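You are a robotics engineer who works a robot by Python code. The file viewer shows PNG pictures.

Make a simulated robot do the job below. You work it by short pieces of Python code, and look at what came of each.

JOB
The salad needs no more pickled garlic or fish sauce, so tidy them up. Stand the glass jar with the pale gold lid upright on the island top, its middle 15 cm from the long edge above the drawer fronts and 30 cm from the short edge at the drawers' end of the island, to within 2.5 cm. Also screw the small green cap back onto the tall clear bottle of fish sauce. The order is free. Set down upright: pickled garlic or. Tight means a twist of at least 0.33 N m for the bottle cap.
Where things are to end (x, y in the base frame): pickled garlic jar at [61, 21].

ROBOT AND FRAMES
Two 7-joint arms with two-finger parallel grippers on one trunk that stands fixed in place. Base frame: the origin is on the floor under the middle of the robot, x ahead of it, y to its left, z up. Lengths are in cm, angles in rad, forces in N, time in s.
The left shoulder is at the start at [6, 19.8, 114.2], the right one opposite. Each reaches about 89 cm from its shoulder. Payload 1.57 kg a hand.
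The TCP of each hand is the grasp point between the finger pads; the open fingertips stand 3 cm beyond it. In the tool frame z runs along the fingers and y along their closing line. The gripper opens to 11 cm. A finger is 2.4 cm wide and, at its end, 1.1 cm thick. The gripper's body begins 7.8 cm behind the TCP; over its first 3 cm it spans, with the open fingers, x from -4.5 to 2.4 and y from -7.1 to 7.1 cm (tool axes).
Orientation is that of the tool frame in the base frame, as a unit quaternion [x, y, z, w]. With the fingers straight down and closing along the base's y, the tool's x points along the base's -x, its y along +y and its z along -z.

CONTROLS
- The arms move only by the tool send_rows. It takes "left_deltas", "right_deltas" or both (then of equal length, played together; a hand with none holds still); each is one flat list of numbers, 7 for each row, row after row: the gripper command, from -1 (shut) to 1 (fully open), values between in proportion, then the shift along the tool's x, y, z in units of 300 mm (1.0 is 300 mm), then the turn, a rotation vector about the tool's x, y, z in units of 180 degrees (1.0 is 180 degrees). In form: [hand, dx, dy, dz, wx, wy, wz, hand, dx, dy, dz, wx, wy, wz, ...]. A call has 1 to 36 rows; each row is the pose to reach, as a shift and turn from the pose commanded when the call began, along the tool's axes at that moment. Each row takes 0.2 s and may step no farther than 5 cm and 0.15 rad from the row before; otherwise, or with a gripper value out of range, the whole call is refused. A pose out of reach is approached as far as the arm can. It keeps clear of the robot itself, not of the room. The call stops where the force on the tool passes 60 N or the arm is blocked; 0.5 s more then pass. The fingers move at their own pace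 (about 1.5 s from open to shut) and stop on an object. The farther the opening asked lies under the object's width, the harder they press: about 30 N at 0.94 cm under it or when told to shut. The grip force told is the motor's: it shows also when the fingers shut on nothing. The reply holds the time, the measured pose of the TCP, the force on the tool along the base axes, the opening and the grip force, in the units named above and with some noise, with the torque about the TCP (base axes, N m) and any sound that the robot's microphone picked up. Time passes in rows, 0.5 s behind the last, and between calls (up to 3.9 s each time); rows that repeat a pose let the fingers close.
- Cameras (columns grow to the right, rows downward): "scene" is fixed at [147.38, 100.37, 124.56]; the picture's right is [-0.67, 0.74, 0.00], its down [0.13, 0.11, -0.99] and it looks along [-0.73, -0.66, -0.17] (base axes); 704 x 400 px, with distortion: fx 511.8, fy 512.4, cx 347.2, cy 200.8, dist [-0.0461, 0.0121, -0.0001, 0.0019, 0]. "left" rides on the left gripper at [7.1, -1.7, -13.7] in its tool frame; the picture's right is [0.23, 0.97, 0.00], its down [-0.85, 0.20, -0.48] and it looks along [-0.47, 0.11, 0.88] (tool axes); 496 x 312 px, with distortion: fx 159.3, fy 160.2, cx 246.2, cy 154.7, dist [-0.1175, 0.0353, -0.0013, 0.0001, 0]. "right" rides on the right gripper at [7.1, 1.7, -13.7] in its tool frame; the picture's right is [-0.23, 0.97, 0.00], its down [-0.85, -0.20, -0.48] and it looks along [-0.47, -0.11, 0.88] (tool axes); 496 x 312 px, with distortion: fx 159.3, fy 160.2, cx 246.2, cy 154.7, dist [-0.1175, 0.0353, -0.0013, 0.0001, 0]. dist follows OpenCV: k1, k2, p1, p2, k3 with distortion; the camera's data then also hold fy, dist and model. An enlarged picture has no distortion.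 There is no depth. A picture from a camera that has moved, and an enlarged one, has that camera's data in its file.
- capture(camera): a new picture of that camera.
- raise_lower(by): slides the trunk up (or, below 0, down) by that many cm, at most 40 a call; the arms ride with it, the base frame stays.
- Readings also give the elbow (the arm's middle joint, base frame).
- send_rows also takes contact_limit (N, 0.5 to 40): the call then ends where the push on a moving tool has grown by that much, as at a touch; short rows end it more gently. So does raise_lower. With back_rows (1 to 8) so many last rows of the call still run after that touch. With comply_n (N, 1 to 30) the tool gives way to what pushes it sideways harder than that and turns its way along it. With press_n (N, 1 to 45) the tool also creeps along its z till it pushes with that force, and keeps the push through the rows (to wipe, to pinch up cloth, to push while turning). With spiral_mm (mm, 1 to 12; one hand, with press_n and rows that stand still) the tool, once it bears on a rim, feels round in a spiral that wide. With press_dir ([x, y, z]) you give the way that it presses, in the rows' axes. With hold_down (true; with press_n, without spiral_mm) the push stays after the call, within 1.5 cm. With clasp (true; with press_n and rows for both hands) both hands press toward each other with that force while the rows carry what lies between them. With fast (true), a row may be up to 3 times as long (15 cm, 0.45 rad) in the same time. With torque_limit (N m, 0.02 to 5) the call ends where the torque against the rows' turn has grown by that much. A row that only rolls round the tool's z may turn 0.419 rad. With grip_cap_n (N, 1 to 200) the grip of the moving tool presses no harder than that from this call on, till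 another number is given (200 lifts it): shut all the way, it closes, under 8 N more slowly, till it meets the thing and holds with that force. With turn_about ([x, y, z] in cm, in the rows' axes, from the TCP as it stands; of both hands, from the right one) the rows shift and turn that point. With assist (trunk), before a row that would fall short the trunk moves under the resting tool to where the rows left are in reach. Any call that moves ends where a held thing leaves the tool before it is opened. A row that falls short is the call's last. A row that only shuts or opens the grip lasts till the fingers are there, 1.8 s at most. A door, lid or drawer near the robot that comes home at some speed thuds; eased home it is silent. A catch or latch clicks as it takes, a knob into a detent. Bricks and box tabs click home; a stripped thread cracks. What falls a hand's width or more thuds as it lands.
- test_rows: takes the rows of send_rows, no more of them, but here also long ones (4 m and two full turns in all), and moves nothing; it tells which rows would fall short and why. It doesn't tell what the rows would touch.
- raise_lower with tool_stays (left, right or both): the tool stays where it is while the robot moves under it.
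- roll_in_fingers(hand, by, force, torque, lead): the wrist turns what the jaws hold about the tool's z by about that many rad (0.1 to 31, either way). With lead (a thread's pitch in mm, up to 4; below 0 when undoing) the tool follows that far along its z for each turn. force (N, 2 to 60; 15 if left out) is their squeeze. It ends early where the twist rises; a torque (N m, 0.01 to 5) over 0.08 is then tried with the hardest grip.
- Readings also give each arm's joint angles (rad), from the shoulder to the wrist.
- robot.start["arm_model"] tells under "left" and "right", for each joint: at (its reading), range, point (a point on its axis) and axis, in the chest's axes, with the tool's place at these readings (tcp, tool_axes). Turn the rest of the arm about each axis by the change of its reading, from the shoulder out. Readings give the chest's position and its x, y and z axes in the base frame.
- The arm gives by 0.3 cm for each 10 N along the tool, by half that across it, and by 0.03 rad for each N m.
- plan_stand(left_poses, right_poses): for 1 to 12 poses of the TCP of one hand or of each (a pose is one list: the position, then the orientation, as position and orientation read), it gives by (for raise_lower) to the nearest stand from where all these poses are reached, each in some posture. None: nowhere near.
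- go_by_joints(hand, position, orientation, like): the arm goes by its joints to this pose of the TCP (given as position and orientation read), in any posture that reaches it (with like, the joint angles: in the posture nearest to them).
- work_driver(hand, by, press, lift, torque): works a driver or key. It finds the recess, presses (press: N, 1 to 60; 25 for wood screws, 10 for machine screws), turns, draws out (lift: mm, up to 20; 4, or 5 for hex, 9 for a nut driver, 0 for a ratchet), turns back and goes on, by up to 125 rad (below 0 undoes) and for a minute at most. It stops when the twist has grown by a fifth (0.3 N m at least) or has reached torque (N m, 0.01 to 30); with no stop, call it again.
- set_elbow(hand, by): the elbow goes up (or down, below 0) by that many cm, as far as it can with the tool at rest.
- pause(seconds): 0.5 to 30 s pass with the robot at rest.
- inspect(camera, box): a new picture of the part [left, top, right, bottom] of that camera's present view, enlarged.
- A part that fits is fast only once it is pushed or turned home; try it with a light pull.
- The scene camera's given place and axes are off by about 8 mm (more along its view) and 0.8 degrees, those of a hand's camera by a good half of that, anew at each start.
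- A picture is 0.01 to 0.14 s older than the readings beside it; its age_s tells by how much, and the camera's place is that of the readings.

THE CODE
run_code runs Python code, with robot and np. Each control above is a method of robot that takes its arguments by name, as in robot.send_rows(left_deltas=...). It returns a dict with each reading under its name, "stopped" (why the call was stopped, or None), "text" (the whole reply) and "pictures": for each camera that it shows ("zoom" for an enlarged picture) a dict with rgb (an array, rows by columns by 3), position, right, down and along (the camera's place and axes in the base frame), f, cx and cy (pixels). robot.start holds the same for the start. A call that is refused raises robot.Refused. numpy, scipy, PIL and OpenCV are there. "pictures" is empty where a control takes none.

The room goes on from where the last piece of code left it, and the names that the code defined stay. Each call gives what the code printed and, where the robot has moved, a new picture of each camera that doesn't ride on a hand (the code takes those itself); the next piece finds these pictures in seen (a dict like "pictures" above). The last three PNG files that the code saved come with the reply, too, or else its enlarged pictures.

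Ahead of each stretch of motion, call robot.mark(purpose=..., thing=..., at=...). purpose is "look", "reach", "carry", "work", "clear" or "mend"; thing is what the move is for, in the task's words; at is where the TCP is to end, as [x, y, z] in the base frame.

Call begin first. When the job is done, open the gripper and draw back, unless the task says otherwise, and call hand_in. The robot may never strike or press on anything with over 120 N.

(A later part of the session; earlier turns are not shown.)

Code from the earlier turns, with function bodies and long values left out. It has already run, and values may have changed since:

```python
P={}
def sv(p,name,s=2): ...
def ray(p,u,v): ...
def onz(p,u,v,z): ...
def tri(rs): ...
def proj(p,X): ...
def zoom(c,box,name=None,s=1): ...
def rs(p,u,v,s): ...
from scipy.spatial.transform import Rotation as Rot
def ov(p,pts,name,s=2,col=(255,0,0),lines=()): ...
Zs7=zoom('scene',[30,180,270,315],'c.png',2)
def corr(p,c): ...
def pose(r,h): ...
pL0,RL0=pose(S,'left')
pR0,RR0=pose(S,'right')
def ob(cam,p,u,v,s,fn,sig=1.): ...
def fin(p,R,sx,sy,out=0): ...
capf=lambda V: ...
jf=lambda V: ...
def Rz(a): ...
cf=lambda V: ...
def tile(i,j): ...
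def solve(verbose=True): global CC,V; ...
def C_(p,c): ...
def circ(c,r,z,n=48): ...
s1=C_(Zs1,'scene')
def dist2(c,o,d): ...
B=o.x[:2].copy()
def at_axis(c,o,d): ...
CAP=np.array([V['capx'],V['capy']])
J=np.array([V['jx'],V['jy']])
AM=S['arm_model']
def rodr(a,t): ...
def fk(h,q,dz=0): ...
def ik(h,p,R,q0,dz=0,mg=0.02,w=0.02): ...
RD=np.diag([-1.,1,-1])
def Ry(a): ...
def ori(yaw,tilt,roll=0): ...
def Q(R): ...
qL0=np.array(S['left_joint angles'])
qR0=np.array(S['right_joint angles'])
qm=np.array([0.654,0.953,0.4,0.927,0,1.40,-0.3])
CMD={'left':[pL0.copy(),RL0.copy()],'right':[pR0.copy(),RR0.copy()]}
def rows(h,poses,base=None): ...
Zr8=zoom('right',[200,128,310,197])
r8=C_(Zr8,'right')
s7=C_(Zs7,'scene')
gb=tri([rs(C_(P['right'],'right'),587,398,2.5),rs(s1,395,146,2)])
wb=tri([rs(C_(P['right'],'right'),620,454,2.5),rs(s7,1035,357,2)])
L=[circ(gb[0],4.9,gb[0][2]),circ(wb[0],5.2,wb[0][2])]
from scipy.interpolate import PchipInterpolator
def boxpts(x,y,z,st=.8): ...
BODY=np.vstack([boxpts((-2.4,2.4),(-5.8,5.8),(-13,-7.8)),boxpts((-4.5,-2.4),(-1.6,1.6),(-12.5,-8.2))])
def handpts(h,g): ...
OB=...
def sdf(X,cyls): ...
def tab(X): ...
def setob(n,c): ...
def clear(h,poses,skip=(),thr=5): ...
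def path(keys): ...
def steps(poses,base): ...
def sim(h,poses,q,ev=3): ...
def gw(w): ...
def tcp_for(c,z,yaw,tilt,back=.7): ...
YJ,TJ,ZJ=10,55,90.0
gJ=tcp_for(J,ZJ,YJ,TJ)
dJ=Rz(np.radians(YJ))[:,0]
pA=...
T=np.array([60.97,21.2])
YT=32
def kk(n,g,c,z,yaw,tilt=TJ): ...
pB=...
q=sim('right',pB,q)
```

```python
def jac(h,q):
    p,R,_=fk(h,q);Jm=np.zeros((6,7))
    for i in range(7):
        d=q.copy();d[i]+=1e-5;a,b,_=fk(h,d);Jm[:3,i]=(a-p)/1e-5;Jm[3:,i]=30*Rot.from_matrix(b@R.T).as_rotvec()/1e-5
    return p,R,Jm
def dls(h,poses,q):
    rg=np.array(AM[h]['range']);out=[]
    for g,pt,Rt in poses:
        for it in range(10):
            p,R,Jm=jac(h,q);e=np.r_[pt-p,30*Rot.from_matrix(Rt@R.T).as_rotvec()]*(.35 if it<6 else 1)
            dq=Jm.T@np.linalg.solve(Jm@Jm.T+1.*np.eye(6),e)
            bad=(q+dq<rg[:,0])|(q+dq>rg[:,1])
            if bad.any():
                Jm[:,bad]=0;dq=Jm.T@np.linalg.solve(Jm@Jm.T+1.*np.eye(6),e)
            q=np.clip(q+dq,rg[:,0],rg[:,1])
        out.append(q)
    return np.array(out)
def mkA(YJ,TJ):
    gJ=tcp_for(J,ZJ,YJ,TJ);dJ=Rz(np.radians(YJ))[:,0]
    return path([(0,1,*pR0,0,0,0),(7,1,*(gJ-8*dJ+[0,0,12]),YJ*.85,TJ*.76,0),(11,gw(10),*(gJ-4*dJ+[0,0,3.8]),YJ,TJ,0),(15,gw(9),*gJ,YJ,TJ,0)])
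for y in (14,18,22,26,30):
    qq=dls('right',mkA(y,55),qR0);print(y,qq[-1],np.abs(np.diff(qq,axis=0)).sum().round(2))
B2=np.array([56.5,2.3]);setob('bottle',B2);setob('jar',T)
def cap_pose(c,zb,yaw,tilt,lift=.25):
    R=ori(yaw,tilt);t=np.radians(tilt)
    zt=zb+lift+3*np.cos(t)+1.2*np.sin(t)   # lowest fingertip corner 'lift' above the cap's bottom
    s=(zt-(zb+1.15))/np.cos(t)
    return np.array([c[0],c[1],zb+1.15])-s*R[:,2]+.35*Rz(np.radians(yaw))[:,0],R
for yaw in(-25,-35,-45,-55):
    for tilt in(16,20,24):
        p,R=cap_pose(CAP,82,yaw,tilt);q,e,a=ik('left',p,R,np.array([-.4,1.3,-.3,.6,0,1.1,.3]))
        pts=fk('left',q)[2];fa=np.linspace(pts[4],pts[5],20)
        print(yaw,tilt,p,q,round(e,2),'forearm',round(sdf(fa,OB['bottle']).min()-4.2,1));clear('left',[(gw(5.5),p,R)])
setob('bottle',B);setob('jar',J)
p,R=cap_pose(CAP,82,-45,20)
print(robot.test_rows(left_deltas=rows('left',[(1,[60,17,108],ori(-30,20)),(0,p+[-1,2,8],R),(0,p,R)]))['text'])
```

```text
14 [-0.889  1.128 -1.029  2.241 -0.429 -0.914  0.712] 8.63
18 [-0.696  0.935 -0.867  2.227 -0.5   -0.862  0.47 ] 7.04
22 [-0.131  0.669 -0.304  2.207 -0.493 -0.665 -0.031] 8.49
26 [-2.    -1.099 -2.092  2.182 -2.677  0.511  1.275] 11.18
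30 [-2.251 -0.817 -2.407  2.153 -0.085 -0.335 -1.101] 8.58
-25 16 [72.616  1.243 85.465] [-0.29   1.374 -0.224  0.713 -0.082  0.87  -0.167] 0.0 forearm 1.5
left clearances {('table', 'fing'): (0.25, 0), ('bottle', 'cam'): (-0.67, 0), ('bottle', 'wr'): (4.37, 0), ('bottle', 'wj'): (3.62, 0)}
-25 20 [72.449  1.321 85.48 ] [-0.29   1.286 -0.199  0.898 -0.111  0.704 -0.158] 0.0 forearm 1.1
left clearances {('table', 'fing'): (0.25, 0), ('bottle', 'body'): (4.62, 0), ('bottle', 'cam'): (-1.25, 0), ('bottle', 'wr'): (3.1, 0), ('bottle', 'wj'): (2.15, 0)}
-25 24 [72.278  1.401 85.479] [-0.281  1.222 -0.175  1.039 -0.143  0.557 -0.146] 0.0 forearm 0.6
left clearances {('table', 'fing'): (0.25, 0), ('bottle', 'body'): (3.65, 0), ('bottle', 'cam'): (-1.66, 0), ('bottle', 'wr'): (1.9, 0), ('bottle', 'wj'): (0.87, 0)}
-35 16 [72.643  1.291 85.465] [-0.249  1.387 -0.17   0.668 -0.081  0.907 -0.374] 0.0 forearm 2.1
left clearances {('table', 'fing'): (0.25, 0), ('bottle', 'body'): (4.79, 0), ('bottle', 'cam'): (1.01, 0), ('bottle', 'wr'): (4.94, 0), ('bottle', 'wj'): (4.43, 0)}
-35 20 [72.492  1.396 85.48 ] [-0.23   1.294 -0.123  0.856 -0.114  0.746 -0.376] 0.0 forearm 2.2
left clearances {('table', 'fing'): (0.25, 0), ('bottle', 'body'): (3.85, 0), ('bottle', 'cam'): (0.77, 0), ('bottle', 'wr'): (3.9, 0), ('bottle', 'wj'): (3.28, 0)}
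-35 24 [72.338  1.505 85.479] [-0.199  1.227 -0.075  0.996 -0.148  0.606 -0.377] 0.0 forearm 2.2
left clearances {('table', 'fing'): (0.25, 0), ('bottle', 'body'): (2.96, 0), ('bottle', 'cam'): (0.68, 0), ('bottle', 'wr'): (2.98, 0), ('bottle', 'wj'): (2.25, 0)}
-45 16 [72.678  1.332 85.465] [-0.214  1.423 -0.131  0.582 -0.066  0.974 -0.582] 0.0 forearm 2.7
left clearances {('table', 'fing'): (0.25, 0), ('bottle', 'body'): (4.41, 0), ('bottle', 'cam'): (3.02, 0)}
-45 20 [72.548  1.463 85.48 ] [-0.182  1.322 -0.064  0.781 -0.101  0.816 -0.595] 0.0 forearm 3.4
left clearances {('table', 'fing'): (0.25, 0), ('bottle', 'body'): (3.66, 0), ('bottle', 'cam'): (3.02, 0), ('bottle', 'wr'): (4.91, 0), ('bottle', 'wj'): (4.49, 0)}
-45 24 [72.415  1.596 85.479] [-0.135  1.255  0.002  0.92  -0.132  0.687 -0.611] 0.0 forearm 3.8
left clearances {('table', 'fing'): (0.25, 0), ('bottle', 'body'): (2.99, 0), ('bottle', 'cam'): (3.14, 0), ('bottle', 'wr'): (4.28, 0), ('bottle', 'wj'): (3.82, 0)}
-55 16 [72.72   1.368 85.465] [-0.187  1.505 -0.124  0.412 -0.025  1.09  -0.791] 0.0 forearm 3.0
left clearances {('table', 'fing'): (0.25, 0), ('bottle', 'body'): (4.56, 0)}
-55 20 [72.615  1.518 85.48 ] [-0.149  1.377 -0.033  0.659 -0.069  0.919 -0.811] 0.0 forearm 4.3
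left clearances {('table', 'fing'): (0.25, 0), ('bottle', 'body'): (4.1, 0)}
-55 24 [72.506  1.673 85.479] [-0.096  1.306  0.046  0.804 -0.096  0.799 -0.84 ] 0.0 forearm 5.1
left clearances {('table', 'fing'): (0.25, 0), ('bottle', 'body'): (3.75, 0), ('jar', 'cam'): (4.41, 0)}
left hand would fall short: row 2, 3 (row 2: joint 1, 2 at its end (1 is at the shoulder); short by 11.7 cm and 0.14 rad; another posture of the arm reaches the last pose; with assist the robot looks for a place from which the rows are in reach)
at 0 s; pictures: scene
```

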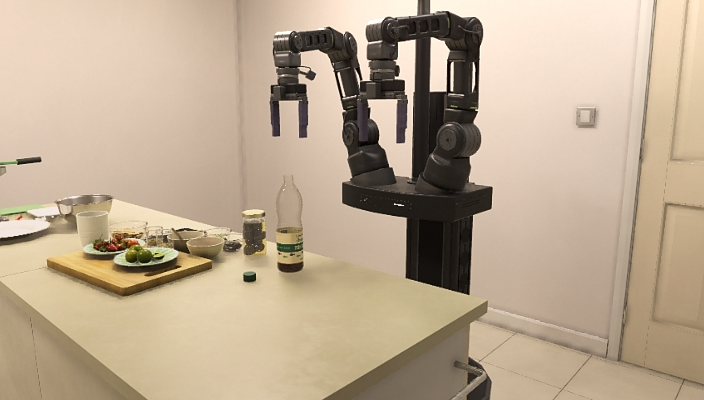

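```python
LOG=[]
def go(left=None,right=None,show=True,**kw):
    a={}
    if left is not None: a['left_deltas']=rows('left',left)
    if right is not None: a['right_deltas']=rows('right',right)
    r=robot.send_rows(**a,**kw);LOG.append(r)
    for h,ps in(('left',left),('right',right)):
        if ps is None: continue
        if r['stopped'] or 'press_n' in kw or 'comply_n' in kw: CMD[h]=list(pose(r,h))
        else:
            CMD[h]=[np.array(ps[-1][1],float),ps[-1][2].copy()]
            p,R=pose(r,h);print(h,'err',p-CMD[h][0],Rot.from_matrix(R@CMD[h][1].T).as_rotvec())
    if show: print(r['text'])
    print('stopped:',r['stopped'])
    return r
def fl(p): return [round(float(x),1) for x in p]
YJ=18;pA=mkA(YJ,TJ);gJ=pA[-1][1]
steps(pA,CMD['right']);clear('right',pA)
YT=30
pB=path([kk(0,-1,J,ZJ,YJ),kk(3,-1,J+[-1,.2],ZJ+2.5,YJ),kk(7,-1,(52.3,-8),ZJ+3.5,21),kk(10,-1,(50.,2.5),ZJ+3.5,25),kk(13,-1,(52.8,13),ZJ+3.5,28),kk(17,-1,T+[-.8,-.5],ZJ+2.3,YT),kk(20,-1,T,ZJ+.6,YT)])
YB,TB,ZB=20,62,90.0
pC=path([kk(0,gw(9.5),T,ZJ,YT),kk(5,gw(10),T-9.5*Rz(np.radians(YT))[:2,0],ZJ+1,YT-2,TJ+1),kk(9,gw(10.5),(50.5,6),ZJ+1,YB+3,TB-2),kk(12,gw(10.5),B-8.5*Rz(np.radians(YB))[:2,0],ZB+.5,YB,TB),kk(18,gw(9.5),B,ZB,YB,TB)])
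t=robot.test_rows(right_deltas=rows('right',pA[::2]+pB[1::2]+pC[1::2]+[(-1,tcp_for(B2,ZB,YB,TB),ori(YB,TB))]));print(t['text'])
if t.get('every row is in reach') is not None and 'every row' in t['text']:
    robot.mark(purpose='reach',thing='pickled garlic jar',at=fl(gJ))
    r=go(right=pA)
    pr=robot.capture(camera='right')['pictures']['right'];PR1=pr
    L=[circ(J,3.28,z_) for z_ in (82.6,92)]+[circ(B,3.5,z_) for z_ in (84.7,92.7)]
    ov(C_(pr,'right'),[],'a.png',2.5,lines=L)
    zz=zoom('scene',[190,170,340,280]);ov(C_(zz,'scene'),[],'b.png',2,lines=L)
```

```text
rows 15 max step 3.11 0.138
right clearances {('jar', 'fing'): (1.13, 14), ('gbowl', 'fing'): (1.45, 14), ('jar', 'body'): (2.89, 14), ('wbowl', 'fing'): (3.4, 14)}
every row is in reach
right err [ 0.003 -0.112  0.158] [ 0.     0.    -0.002]
clock: 4.0
left_position: [42.47, 18.32, 118.23]
left_orientation: [0.0, 1.0, -0.001, -0.001]
left_force: [0.4, 0.0, 0.6]
left_moment: [0.0, -0.02, -0.01]
left_grip_width: 11.01
left_finger_force: 0.1
left_joint angles: [1.496, -0.269, 1.606, 1.775, -0.08, 1.396, 0.122]
left_elbow: [8.75, 21.88, 145.02]
right_position: [58.42, -14.81, 90.56]
right_orientation: [-0.138, 0.876, 0.072, 0.456]
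right_force: [0.2, 0.2, 1.1]
right_moment: [-0.02, 0.01, 0.03]
right_grip_width: 8.94
right_finger_force: 0.0
right_joint angles: [-0.731, 0.96, -0.915, 2.234, -0.518, -0.885, 0.52]
right_elbow: [27.82, -10.82, 134.41]
right joints allow a turn about the tool's z of: [5.76, -4.538]
trunk travel left (down, up): [-59.0, 0.0]
chest position: [0.13, -0.17, 114.16]
chest axes: [[1.0, 0.0, -0.0015], [0.0, 1.0, -0.0002], [0.0015, 0.0002, 1.0]]
stopped: None
None (397, 704, 3) 1837.0 648.9 110.9
at 4 s; pictures: scene, a.png, b.png
```

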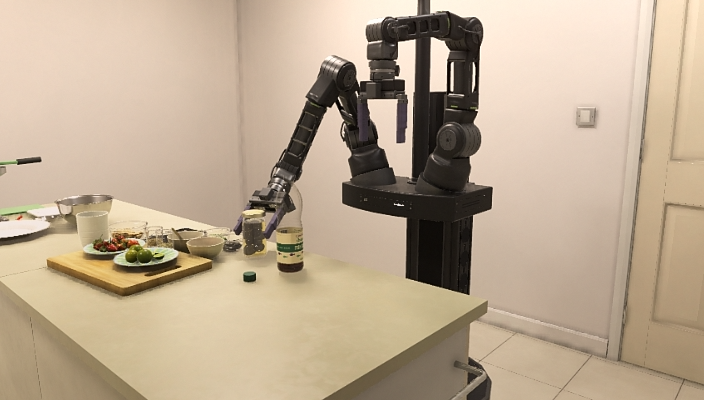

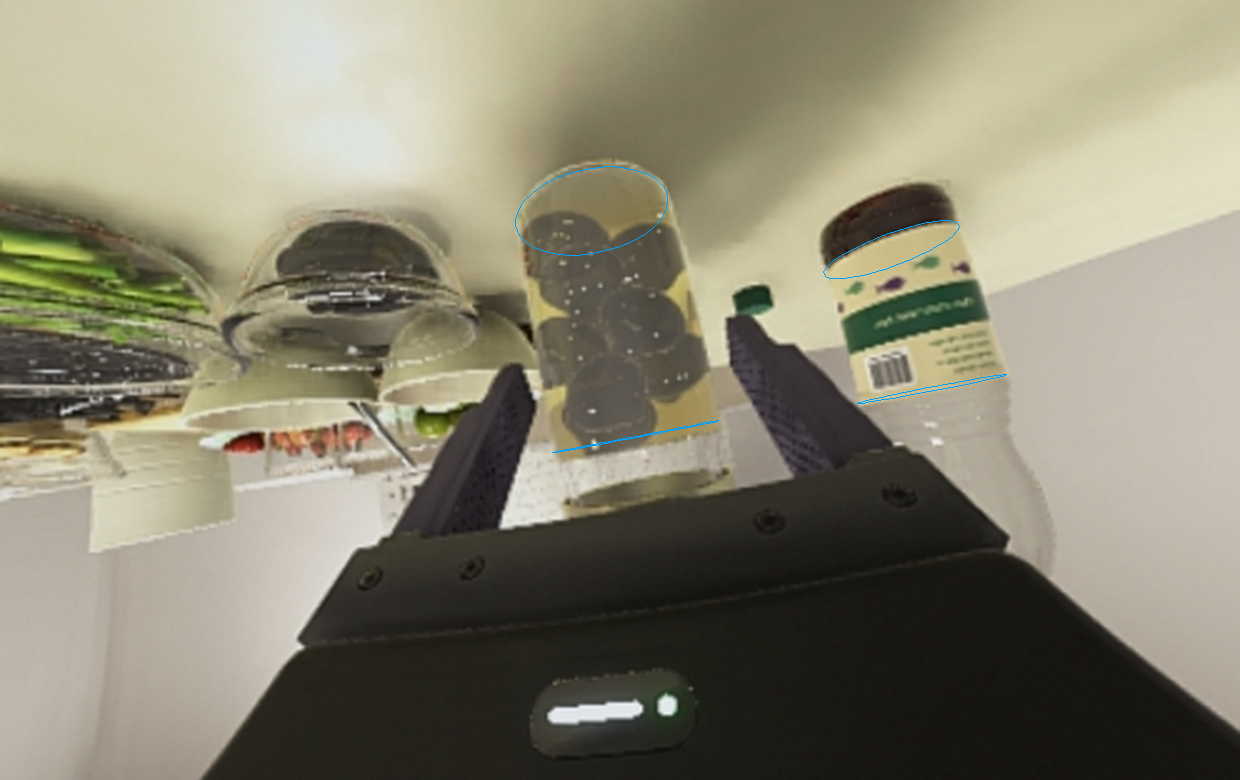

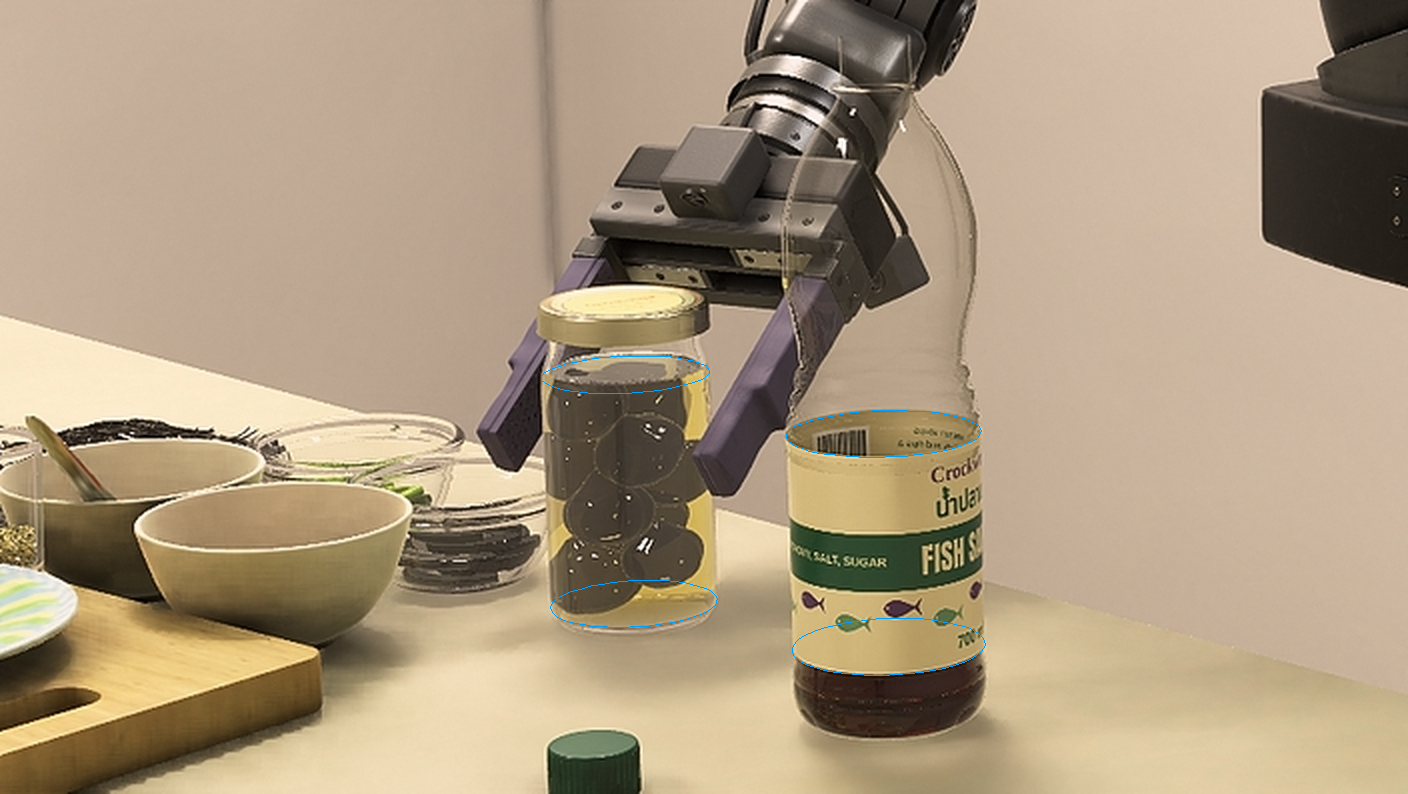

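```python
qR=np.array(r['right_joint angles']);rJ=r
def armpts(h,q,g):
    p,R,pts=fk(h,q);X=[];rr=[]
    for part,(Y,r_) in handpts(h,g).items(): Y=Y[::3] if len(Y)>10 else Y;X.append(Y@R.T+p);rr+=[r_]*len(Y)
    for a,b,r_ in ((pts[2],pts[3],4.8),(pts[3],pts[4],4.8),(pts[4],pts[5],4.2)): X.append(np.linspace(a,b,10));rr+=[r_]*10
    return np.vstack(X),np.array(rr)
from scipy.spatial.distance import cdist
def armgap(ql,gl,qr,gr):
    A,ra=armpts('left',ql,gl);Bb,rb=armpts('right',qr,gr);return round(float((cdist(A,Bb)-ra[:,None]-rb[None]).min()),1)
qq=dls('right',pB+pC,qR)
for i in range(0,len(qq),2): print(i,qq[i],fk('right',qq[i])[2][3].round(0),armgap(qL0,1,qq[i],.3))
Zr9=zoom('right',[270,95,353,147]);ov(C_(Zr9,'right'),[],'a.png',2.5,lines=[circ(CAP,1.6,82),circ(CAP,1.6,83.78)])
pRj,RRj=pose(rJ,'right')
Zs9=zoom('scene',[200,200,317,266]);fp=[pRj+RRj@np.array([sx*1.18,sy*(4.5+.1),2.96]) for sx in(-1,1) for sy in(-1,1)]
ov(C_(Zs9,'scene'),fp,'b.png',2)
```

```text
0 [-0.747  0.948 -0.918  2.239 -0.518 -0.87   0.522] [ 27. -11. 135.] 20.7
2 [-0.798  0.883 -0.95   2.285 -0.539 -0.84   0.519] [ 26. -11. 137.] 21.6
4 [-0.89   0.851 -0.96   2.377 -0.484 -0.848  0.48 ] [ 24. -10. 138.] 21.3
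6 [-1.024  0.847 -0.934  2.462 -0.368 -0.848  0.44 ] [ 21.  -8. 139.] 19.9
8 [-1.178  0.888 -0.853  2.458 -0.198 -0.788  0.431] [ 18.  -5. 138.] 16.6
10 [-1.285  0.958 -0.771  2.337 -0.063 -0.667  0.441] [ 16.  -2. 137.] 12.9
12 [-1.297  1.044 -0.717  2.127 -0.014 -0.525  0.454] [ 16.   0. 136.] 7.7
14 [-1.219  1.138 -0.67   1.88  -0.035 -0.402  0.468] [ 18.   1. 133.] 3.2
16 [-1.137  1.215 -0.635  1.689 -0.064 -0.324  0.475] [ 20.   2. 131.] 0.7
18 [-1.115  1.26  -0.628  1.641 -0.057 -0.325  0.479] [ 21.   2. 129.] 0.9
20 [-1.14   1.275 -0.636  1.675 -0.03  -0.356  0.481] [ 21.   3. 129.] 1.9
22 [-1.251  1.225 -0.669  1.859  0.036 -0.437  0.48 ] [ 18.   3. 131.] 4.7
24 [-1.333  1.183 -0.692  2.029  0.088 -0.527  0.48 ] [ 15.   3. 132.] 7.8
26 [-1.353  1.157 -0.719  2.191  0.112 -0.668  0.487] [ 15.   3. 133.] 9.9
28 [-1.323  1.151 -0.75   2.331  0.109 -0.833  0.504] [ 16.   3. 133.] 10.7
30 [-1.227  1.17  -0.792  2.384  0.051 -0.965  0.528] [ 18.   2. 132.] 12.6
32 [-1.17   1.189 -0.811  2.332  0.01  -0.965  0.54 ] [ 20.   1. 132.] 13.1
34 [-1.123  1.211 -0.814  2.212 -0.019 -0.892  0.549] [ 21.   1. 131.] 12.1
36 [-1.085  1.235 -0.812  2.098 -0.036 -0.821  0.558] [ 22.   1. 130.] 10.7
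None (312, 496, 3) 878.7 -132.1 350.8
None (397, 704, 3) 3054.1 884.0 5.3
at 4 s; pictures: a.png, b.png
```

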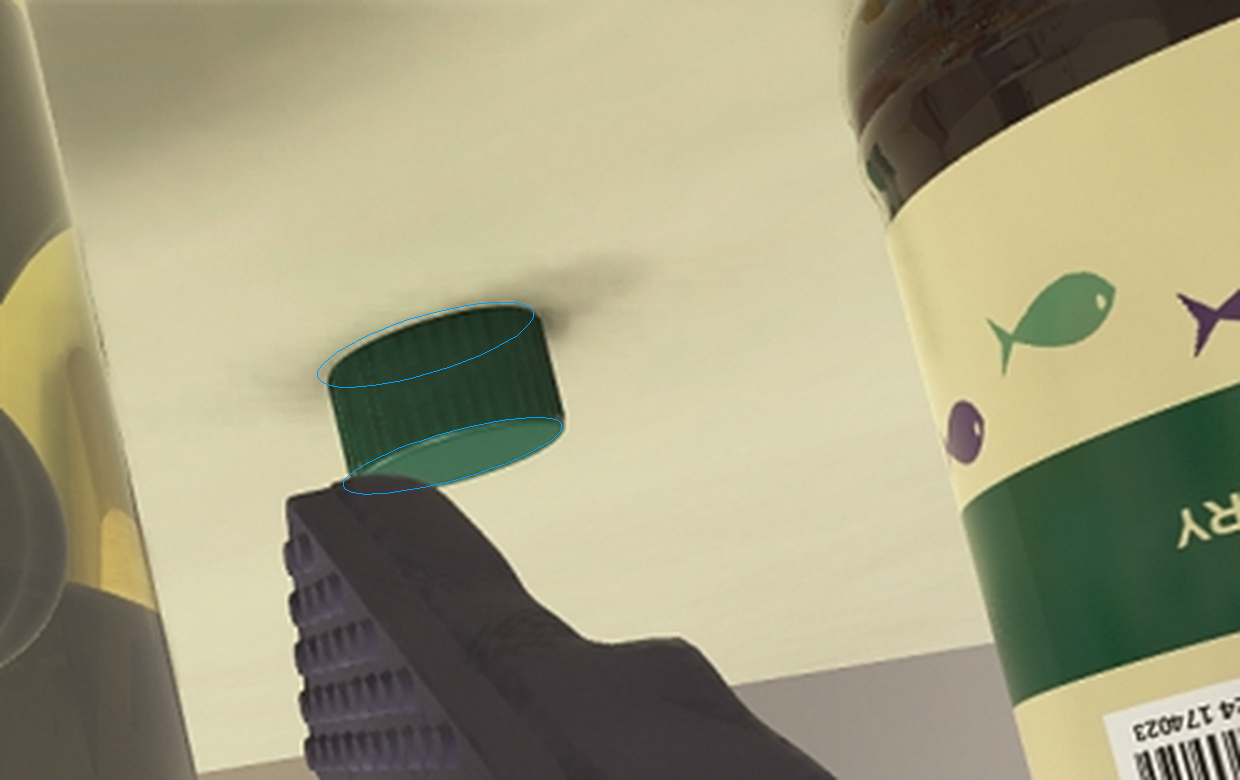

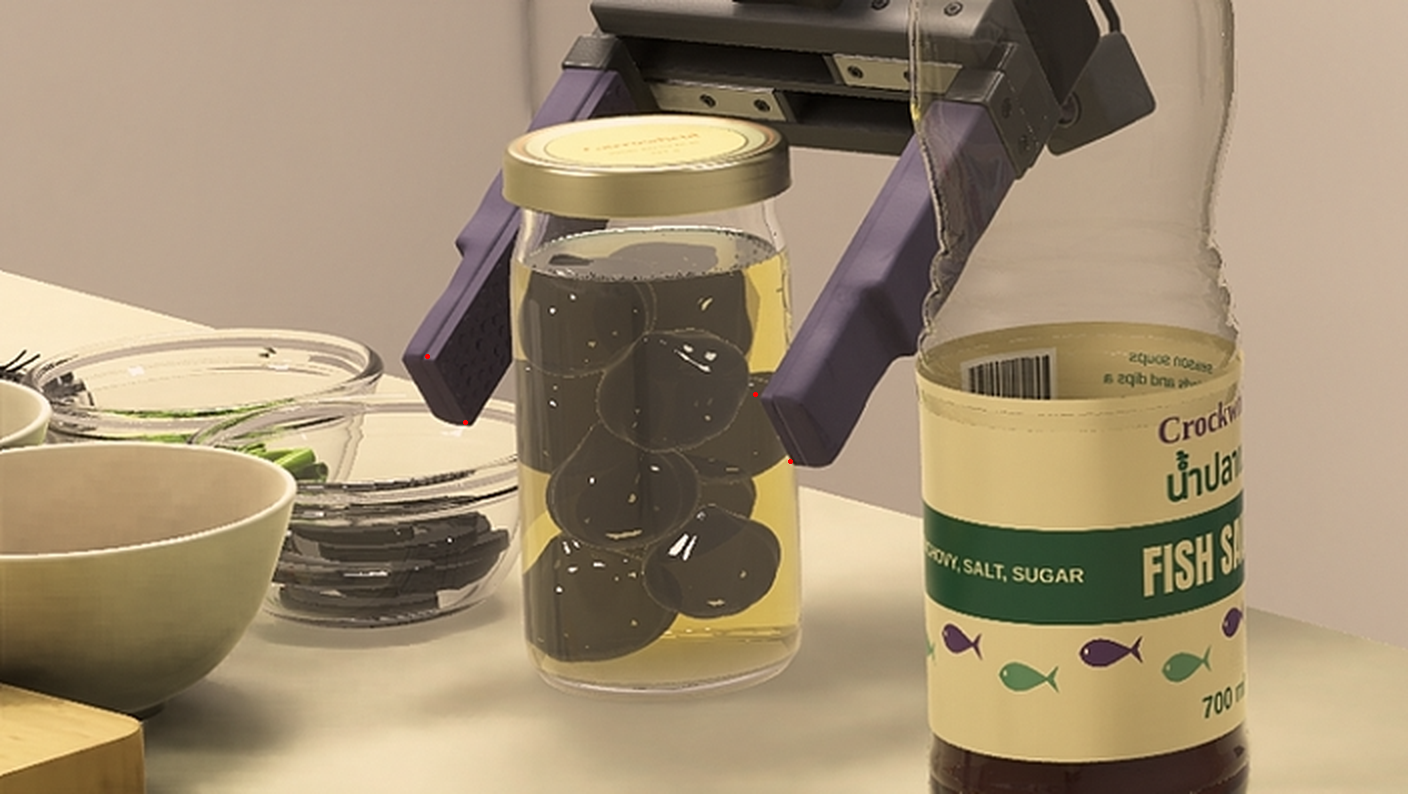

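```python
LW=np.array([50.,24.,119.5])
pLB=path([(0,1,*pL0,0,0,0),(14,gw(6),*LW,-30,15,0)]);pLB=pLB+[pLB[-1]]*6
ql=dls('left',pLB,qL0)
print(ql[-1],fk('left',ql[-1])[2][3])
print([armgap(ql[min(i,19)],pLB[min(i,19)][0],qq[i],.3) for i in range(0,38,2)])
print(robot.test_rows(left_deltas=rows('left',pLB),right_deltas=rows('right',pB))['text'])
steps(pB,CMD['right']);clear('right',[(gw(6.6),p,R) for g,p,R in pB],skip=('jar',))
for YB in (20,30,38):
    qb=dls('right',[(-1,tcp_for(B2,ZB,YB,TB),ori(YB,TB))]*2,qq[-1])[-1]
    qn=ik('left',np.array([*B2,109]),RD,np.array([-.4,.75,0,1.2,-.3,1.4,.4]))[0]
    qh=ik('left',np.array([67,12,104]),ori(-50,20),np.array([-.1,1.0,0.1,1.2,-.2,1.,-.6]))[0]
    print(YB,qb,fk('right',qb)[2][3],armgap(qn,0,qb,.3),qh,[armgap(ql[-1]+(qh-ql[-1])*t,0,qb,.3) for t in np.linspace(0,1,6)])
for t in np.linspace(0,1,9): print(fk('left',ql[-1]+(qh-ql[-1])*t)[0])
```

```text
[ 1.85  -0.159  1.801  1.662 -0.054  1.207 -0.578] [ 10.905  25.817 144.197]
[21.4, 23.3, 24.6, 24.1, 21.1, 17.4, 14.8, 12.7, 10.0, 10.3, 11.4, 12.2, 11.3, 11.6, 12.4, 14.0, 15.1, 15.9, 16.6]
every row is in reach
rows 20 max step 3.87 0.025
right clearances {('gbowl', 'fing'): (2.5, 0), ('wbowl', 'fing'): (4.53, 0), ('bottle', 'fing'): (2.39, 10)}
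20 [-1.157  1.223 -0.797  2.206  0.027 -0.872  0.543] [ 20.312   1.856 130.834] 7.0 [-0.032  0.744  0.112  1.203 -0.209  0.993 -0.709] [14.9, 17.1, 18.0, 17.8, 16.2, 12.4]
30 [-1.048  1.194 -0.824  2.201 -0.243 -1.001  0.549] [ 22.997  -0.328 131.029] 8.3 [-0.032  0.744  0.112  1.203 -0.209  0.993 -0.709] [18.1, 20.4, 21.2, 20.9, 19.0, 13.2]
38 [-0.968  1.184 -0.852  2.17  -0.449 -1.087  0.553] [ 24.883  -1.94  130.823] 8.1 [-0.032  0.744  0.112  1.203 -0.209  0.993 -0.709] [20.5, 22.7, 23.4, 23.0, 21.1, 13.5]
[ 50.   24.  119.5]
[ 51.619  25.437 123.349]
[ 53.499  26.713 124.967]
[ 55.93   27.22  124.332]
[ 58.796  26.435 121.746]
[ 61.681  24.168 117.736]
[ 64.121  20.648 112.958]
[ 65.864  16.406 108.13 ]
[ 67.  12. 104.]
at 4 s; pictures: scene
```

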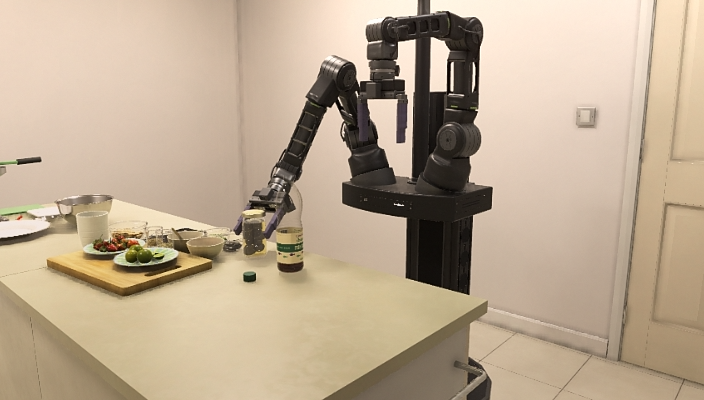

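```python
r=go(right=[(-1,*CMD['right'])],show=False)
print(r['right_grip_width'],r['right_finger_force'],r['right_force'],r['right_position'])
if 6.0<r['right_grip_width']<6.9 and r['right_finger_force']>15:
    robot.mark(purpose='carry',thing='pickled garlic jar',at=fl(tcp_for(T,ZJ,YT,TJ)))
    r=go(left=pLB,right=pB)
    p,R=pose(r,'right');c=p+.7*R[:,2];dz=c[2]-90.1
    L=[circ(c,3.28,82.6+dz),circ(c,3.36,93.7+dz)]
    u,v=proj(C_(P['scene'],'scene'),[*T,89]);zz=zoom('scene',[u-75,v-42,u+75,v+42]);ov(C_(zz,'scene'),[],'b.png',2,lines=L)
    pr=robot.capture(camera='right')['pictures']['right'];ov(C_(pr,'right'),[],'a.png',2.5,lines=L+[circ(B,3.5,84.7),circ(B,3.5,92.7)])
```

```text
right err [-0.077 -0.152  0.158] [ 0.     0.    -0.002]
stopped: None
6.55 29.5 [1.3, 0.2, 0.3] [58.34, -14.85, 90.56]
left err [-0.12 -0.28  0.01] [-0.     0.    -0.003]
right err [ 0.047 -0.083  0.048] [-0.     0.003 -0.003]
clock: 10.6
left_position: [49.88, 23.72, 119.51]
left_orientation: [0.258, 0.957, -0.034, 0.126]
left_force: [0.2, -0.5, 0.7]
left_moment: [-0.01, 0.01, -0.01]
left_grip_width: 5.99
left_finger_force: 0.1
left_joint angles: [1.791, -0.14, 1.77, 1.672, -0.08, 1.21, -0.548]
left_elbow: [10.2, 26.62, 144.37]
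right_position: [60.52, 20.83, 91.05]
right_orientation: [-0.228, 0.858, 0.119, 0.445]
right_force: [0.3, 1.4, -4.2]
right_moment: [-0.06, 0.04, 0.01]
right_grip_width: 6.55
right_finger_force: 30.4
right_joint angles: [-1.115, 1.255, -0.627, 1.653, -0.045, -0.33, 0.468]
right_elbow: [21.18, 2.36, 129.52]
left joints allow a turn about the tool's z of: [2.443, -4.014]
right joints allow a turn about the tool's z of: [5.236, -1.92]
trunk travel left (down, up): [-59.0, 0.0]
chest position: [0.29, 0.14, 114.07]
chest axes: [[1.0, 0.0, -0.0018], [0.0, 1.0, -0.0014], [0.0018, 0.0014, 1.0]]
stopped: None
None (397, 704, 3) 2395.5 376.9 -70.0
at 11 s; pictures: scene, b.png, a.png
```

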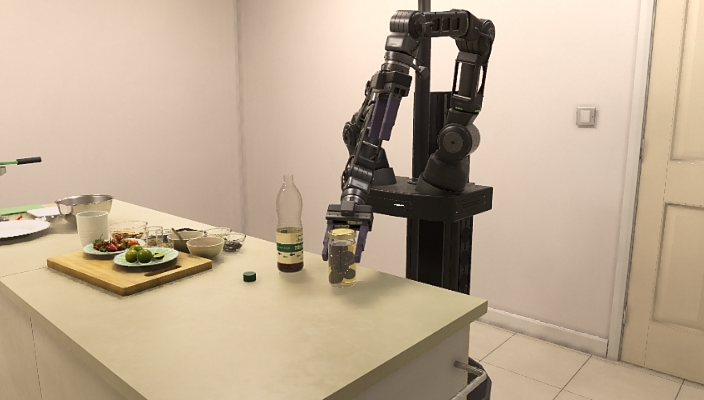

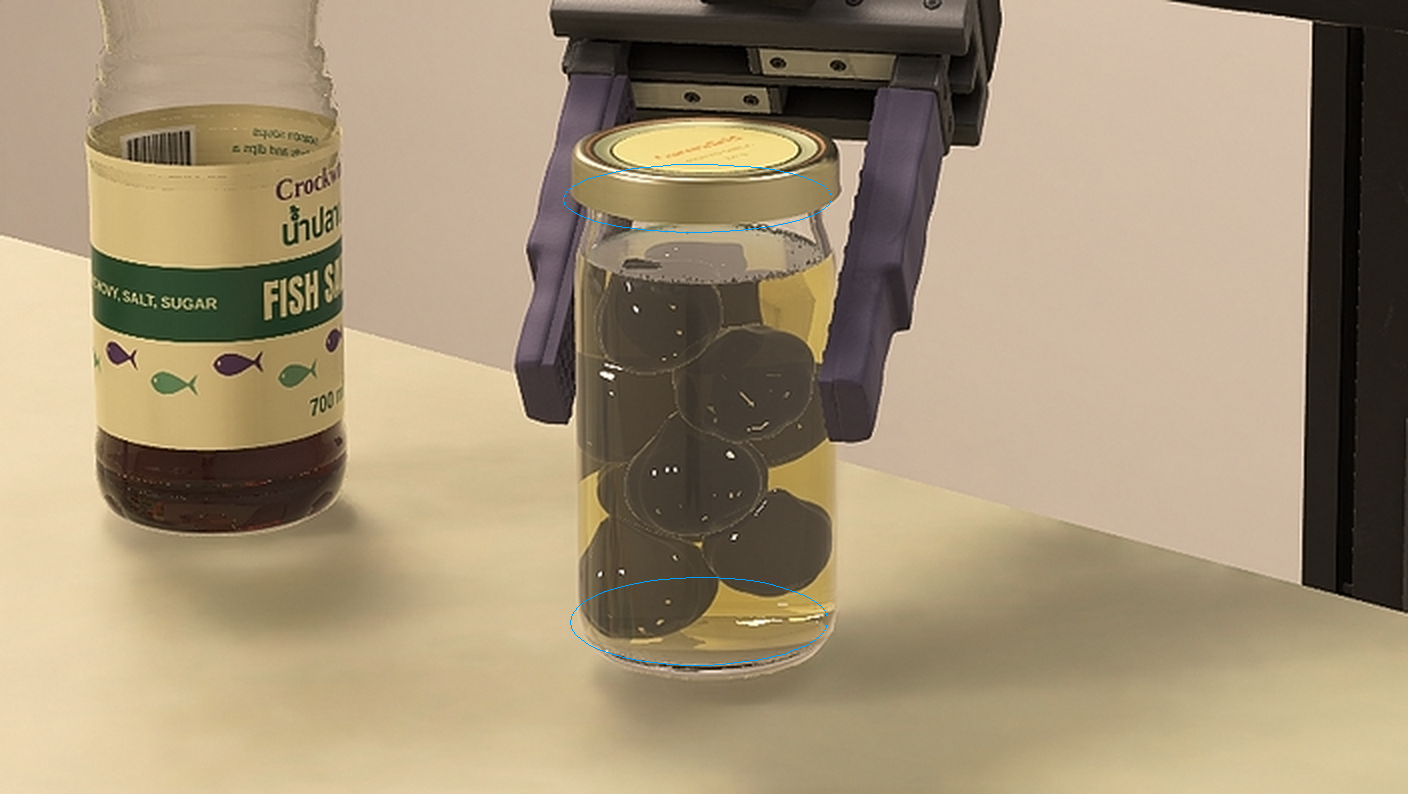

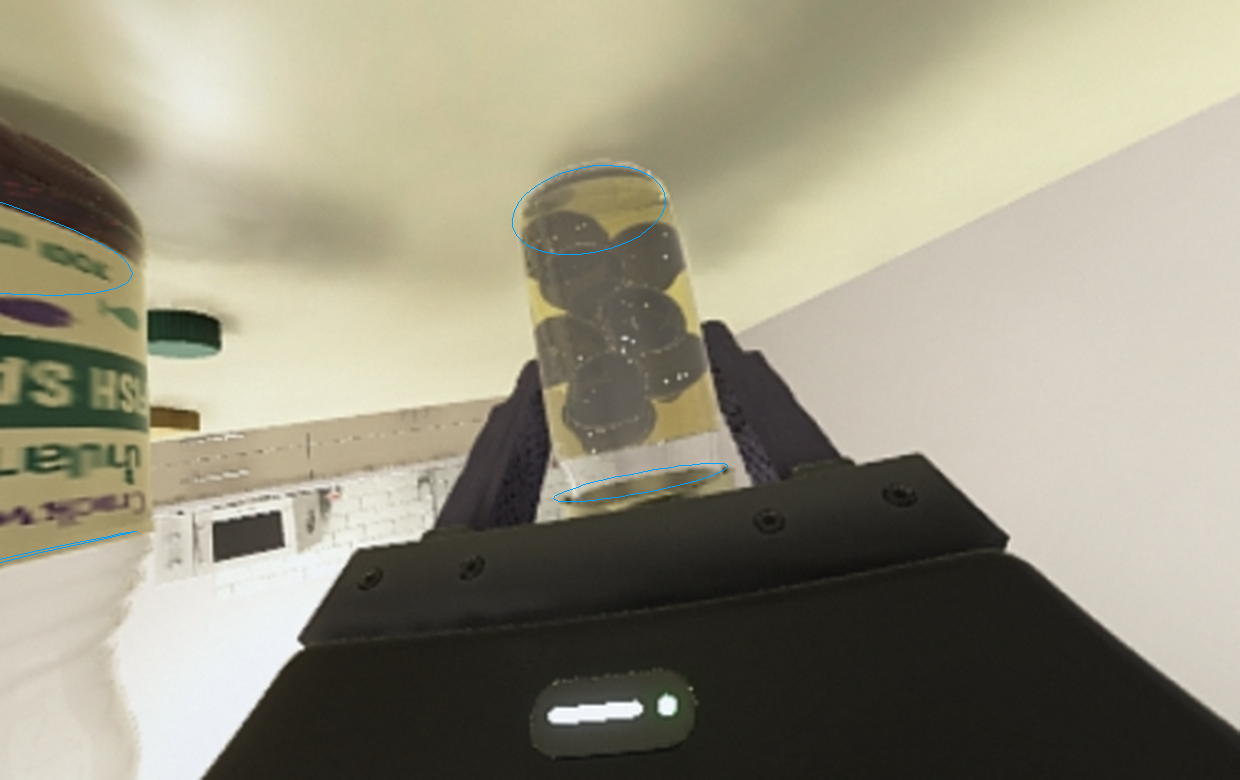

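```python
p0,R0=CMD['right']
r=go(right=[(-1,p0-[0,0,d],R0) for d in (.25,.45,.6,.72)],contact_limit=7,show=False)
print(r['right_position'],r['right_force'],r['right_moment'])
YB=30;dT=Rz(np.radians(YT))[:2,0]
p0,R0=CMD['right']
pC=path([(0,gw(9.5),*p0,YT,TJ,0),kk(5,gw(10),T-8.5*dT,ZJ+.8,YT,TJ+1),kk(8,gw(10),(51.2,10),ZJ+1,YB,TJ+4),kk(11,gw(10),(50.5,2),ZJ+.8,YB,TB),kk(15,gw(10),B-7.5*dT,ZB+.3,YB,TB)])
setob('jar',T);steps(pC,CMD['right']);clear('right',pC)
print(robot.test_rows(right_deltas=rows('right',pC))['text'])
```

```text
right err [-0.013 -0.133  0.138] [ 0.     0.    -0.003]
stopped: None
[60.46, 20.78, 90.42] [0.1, -0.3, -2.9] [-0.01, 0.01, 0.01]
rows 15 max step 3.03 0.021
right clearances {('jar', 'fing'): (1.02, 1), ('jar', 'body'): (3.63, 0), ('bottle', 'fing'): (0.91, 8)}
every row is in reach
at 12 s; pictures: scene
```

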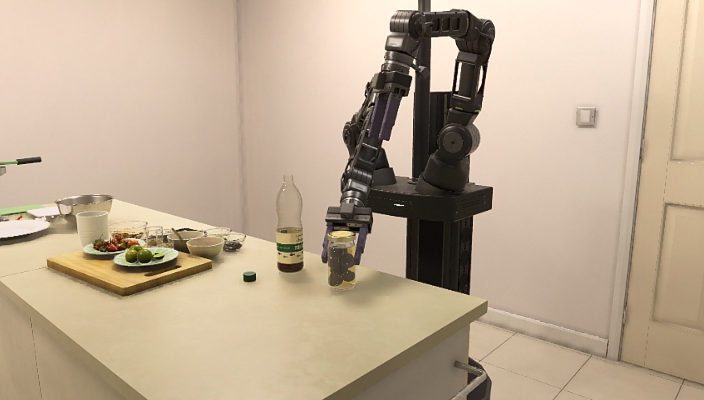

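```python
p0,R0=CMD['right'];p1=p0-[0,0,.15]
pC=path([(0,gw(9.8),*p1,YT,TJ,0),kk(3,gw(10),T-4.5*dT,ZJ+.3,YT,TJ),kk(6,gw(10),(50.2,14.2),ZJ+1,YT,TJ+2),kk(9,gw(10),(48.8,5.5),ZJ+1,YB,TJ+5),kk(12,gw(10),(49.8,-1.3),ZJ+.7,YB,TB),kk(15,gw(10),B-7.5*dT,ZB+.3,YB,TB)])
steps(pC,(p1,R0));clear('right',pC)
r=go(right=[(-1,p1,R0),(gw(9.8),p1,R0)],show=False)
print(r['right_position'],r['right_force'],r['right_grip_width'])
```

```text
rows 15 max step 3.22 0.019
right clearances {('jar', 'fing'): (1.54, 0), ('jar', 'body'): (3.49, 0), ('bottle', 'fing'): (3.01, 8)}
right err [ 0.117 -0.003  0.238] [-0.001  0.001 -0.005]
stopped: None
[60.59, 20.91, 90.37] [-0.1, -0.5, -0.4] 9.87
at 13 s; pictures: scene
```

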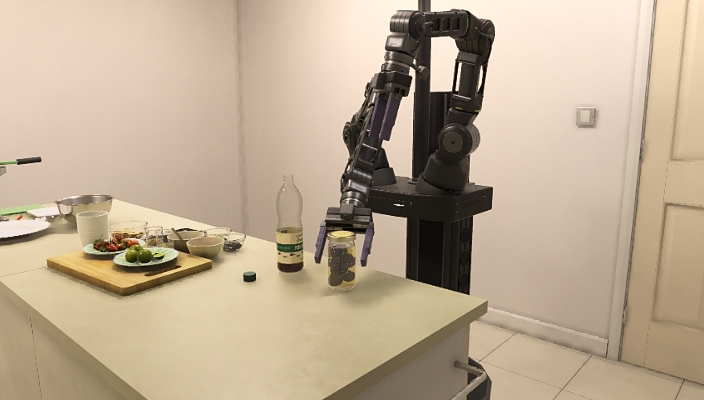

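```python
pC=path([(0,gw(9.8),*p1,YT,TJ,0),kk(3,gw(10),T-4.5*dT,ZJ+.3,YT,TJ),kk(6,gw(10),(50.2,14.2),ZJ+1,YT,TJ+2),kk(9,gw(10.6),(48.8,5.5),ZJ+1,YB,TJ+5),kk(12,gw(10.6),(49.8,-1.6),ZJ+.7,YB,TB),kk(15,gw(10.6),B-6.5*dT,ZB+.3,YB,TB),kk(20,gw(9.6),B,ZB,YB,TB)])
steps(pC,CMD['right']);clear('right',pC)
t=robot.test_rows(right_deltas=rows('right',pC))['text'];print(t)
if 'every row' in t:
    robot.mark(purpose='reach',thing='fish sauce bottle',at=fl(pC[-1][1]))
    r=go(right=pC);rB=r
    L=[circ(B,3.5,84.7),circ(B,3.5,92.7),circ(T,3.28,82.6),circ(T,3.36,93.9)]
    pr=robot.capture(camera='right')['pictures']['right'];PR2=pr;ov(C_(pr,'right'),[],'a.png',2.5,lines=L)
    zz=zoom('scene',[190,168,420,298]);ov(C_(zz,'scene'),[],'b.png',2,lines=L)
```

```text
rows 20 max step 3.22 0.019
right clearances {('jar', 'fing'): (1.54, 0), ('jar', 'body'): (3.49, 0), ('bottle', 'fing'): (1.22, 18), ('bottle', 'body'): (2.2, 19)}
every row is in reach
right err [ 0.01  -0.039  0.181] [-0.005  0.002 -0.002]
clock: 17.1
left_position: [49.86, 23.72, 119.52]
left_orientation: [0.258, 0.957, -0.034, 0.126]
left_force: [-0.1, -0.2, -0.4]
left_moment: [-0.01, 0.0, 0.0]
left_grip_width: 5.99
left_finger_force: 0.1
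left_joint angles: [1.792, -0.14, 1.77, 1.676, -0.079, 1.208, -0.55]
left_elbow: [10.54, 26.37, 144.27]
right_position: [60.05, 2.17, 90.51]
right_orientation: [-0.222, 0.829, 0.131, 0.496]
right_force: [0.5, -0.1, -0.1]
right_moment: [0.0, -0.02, 0.02]
right_grip_width: 9.75
right_finger_force: 0.2
right_joint angles: [-0.981, 1.201, -0.836, 2.075, -0.314, -0.929, 0.585]
right_elbow: [24.28, -1.1, 129.88]
right joints allow a turn about the tool's z of: [5.585, -1.92]
trunk travel left (down, up): [-59.0, 0.0]
chest position: [0.19, 0.11, 114.21]
chest axes: [[1.0, 0.0, -0.0016], [0.0, 1.0, -0.001], [0.0016, 0.001, 1.0]]
stopped: None
None (397, 704, 3) 1553.4 481.8 99.8
at 17 s; pictures: scene, a.png, b.png
```

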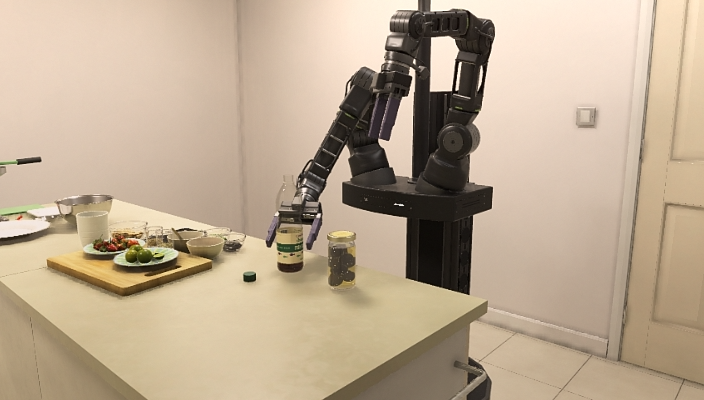

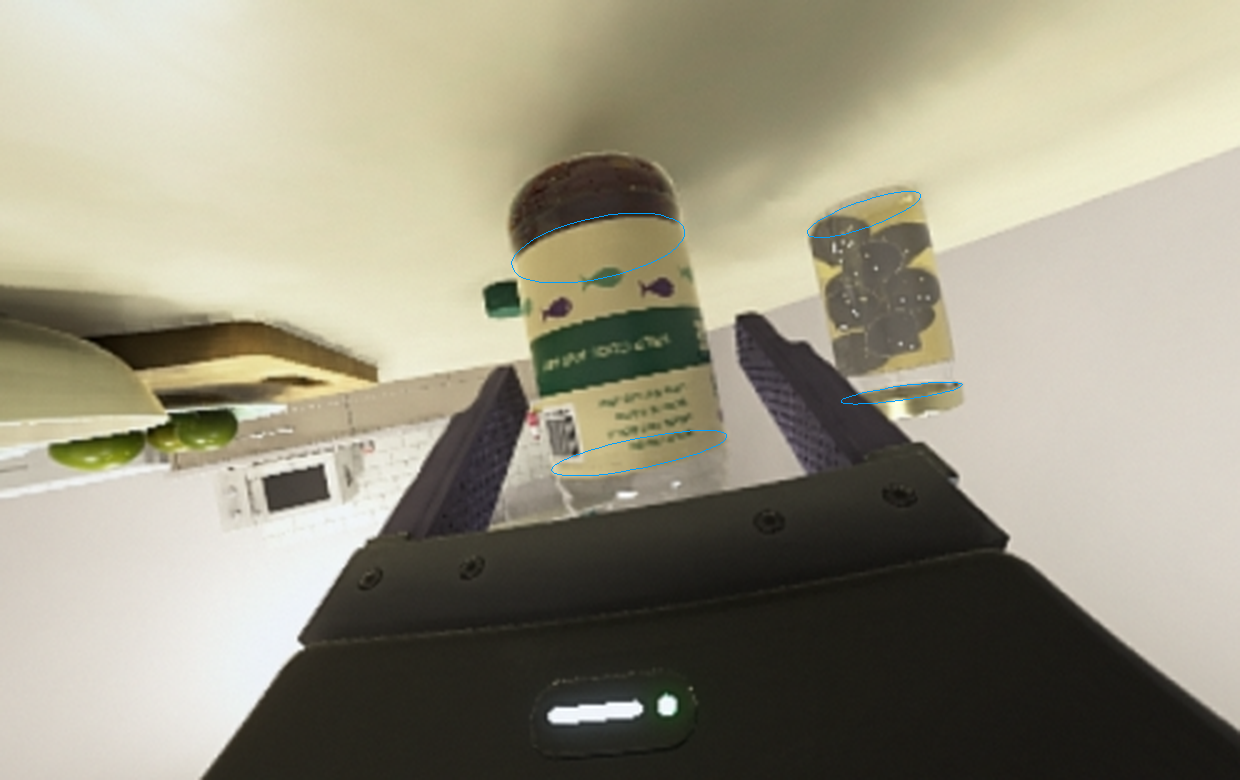

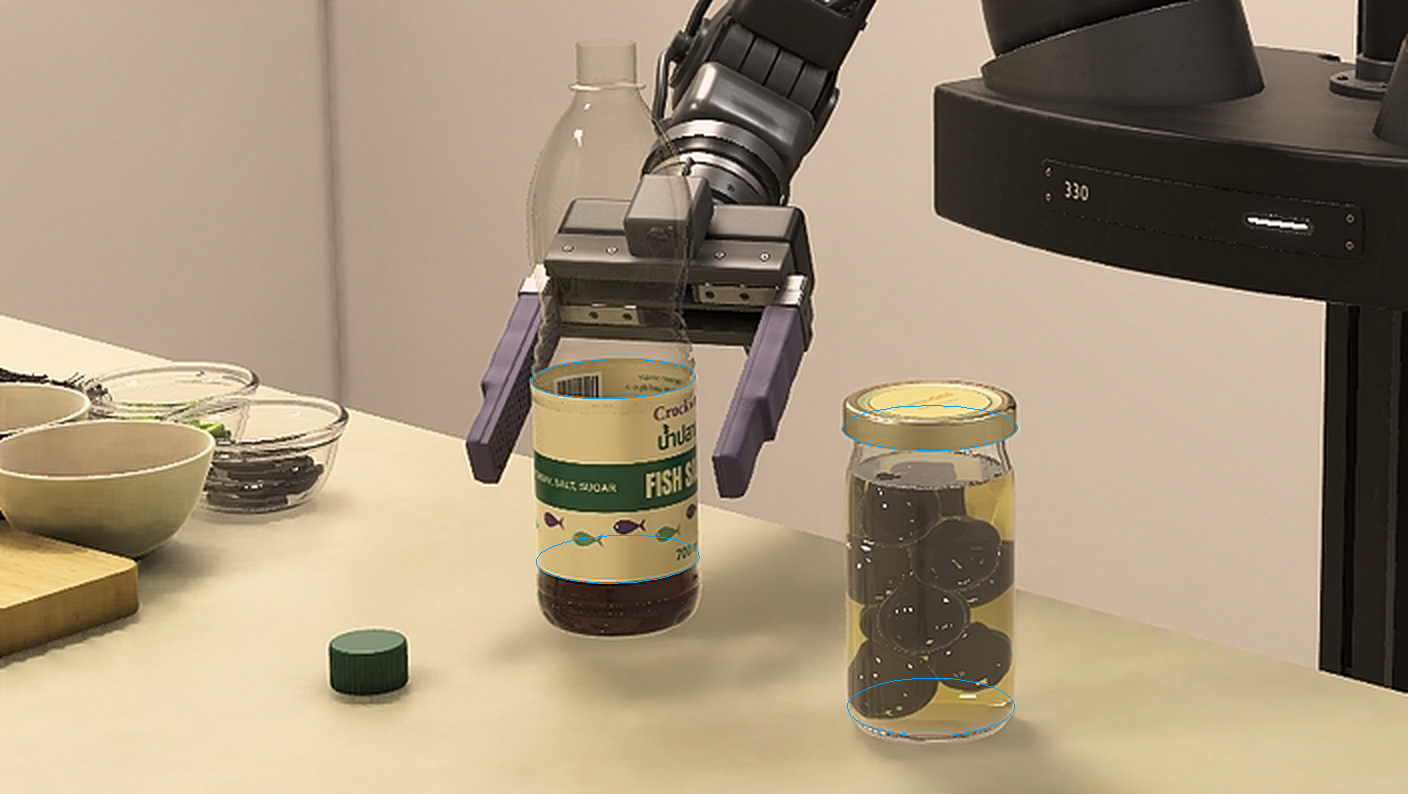

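```python
r=go(right=[(-1,*CMD['right'])],show=False,grip_cap_n=20)
print(r['right_grip_width'],r['right_finger_force'],r['right_force'],r['right_moment'],r['right_position'])
B2=np.array([56.8,2.3])
if 6.5<r['right_grip_width']<7.3 and r['right_finger_force']>12:
    robot.mark(purpose='carry',thing='fish sauce bottle',at=fl(tcp_for(B2,ZB,YB,TB)))
    pD=path([kk(0,-1,B,ZB,YB,TB),kk(2,-1,B+.1*(B2-B),ZB+.6,YB,TB),kk(5,-1,B+.93*(B2-B),ZB+.6,YB,TB),kk(8,-1,B2,ZB-.12,YB,TB)])
    r=go(right=pD);rB2=r
    setob('bottle',B2)
L=[circ(B2,3.5,84.7),circ(B2,3.5,92.7),circ(B2,1.24,107.17),circ(B2,1.61,105.3)]
pr=robot.capture(camera='right')['pictures']['right'];ov(C_(pr,'right'),[],'a.png',2,lines=L[:2])
zz=zoom('scene',[190,165,390,278]);ov(C_(zz,'scene'),[],'b.png',2,lines=L)
pl=robot.capture(camera='left')['pictures']['left'];ov(C_(pl,'left'),[],'c.png',2.5,lines=L)
```

```text
right err [-0.    -0.079  0.181] [-0.001 -0.001 -0.003]
stopped: None
7.01 18.0 [-0.9, -1.1, -0.3] [0.02, 0.01, 0.02] [60.04, 2.13, 90.51]
right err [ 0.105 -0.061  0.281] [-0.001 -0.001 -0.003]
clock: 20.7
left_position: [49.85, 23.7, 119.53]
left_orientation: [0.258, 0.957, -0.034, 0.126]
left_force: [0.3, -1.0, 0.8]
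left_moment: [-0.01, -0.01, -0.01]
left_grip_width: 5.99
left_finger_force: 0.1
left_joint angles: [1.792, -0.14, 1.77, 1.674, -0.079, 1.208, -0.55]
left_elbow: [10.54, 26.37, 144.27]
right_position: [56.37, 1.93, 90.49]
right_orientation: [-0.221, 0.828, 0.132, 0.498]
right_force: [0.0, -0.9, 0.3]
right_moment: [0.02, -0.05, 0.0]
right_grip_width: 7.0
right_finger_force: 18.1
right_joint angles: [-1.031, 1.173, -0.82, 2.204, -0.253, -0.997, 0.532]
right_elbow: [23.26, -0.59, 131.55]
right joints allow a turn about the tool's z of: [5.411, -1.396]
trunk travel left (down, up): [-59.0, 0.0]
chest position: [0.19, 0.09, 114.21]
chest axes: [[1.0, 0.0, -0.0015], [0.0, 1.0, -0.0008], [0.0015, 0.0008, 1.0]]
stopped: None
None (397, 704, 3) 1788.4 553.7 125.5
at 21 s; pictures: scene, a.png, b.png, c.png
```

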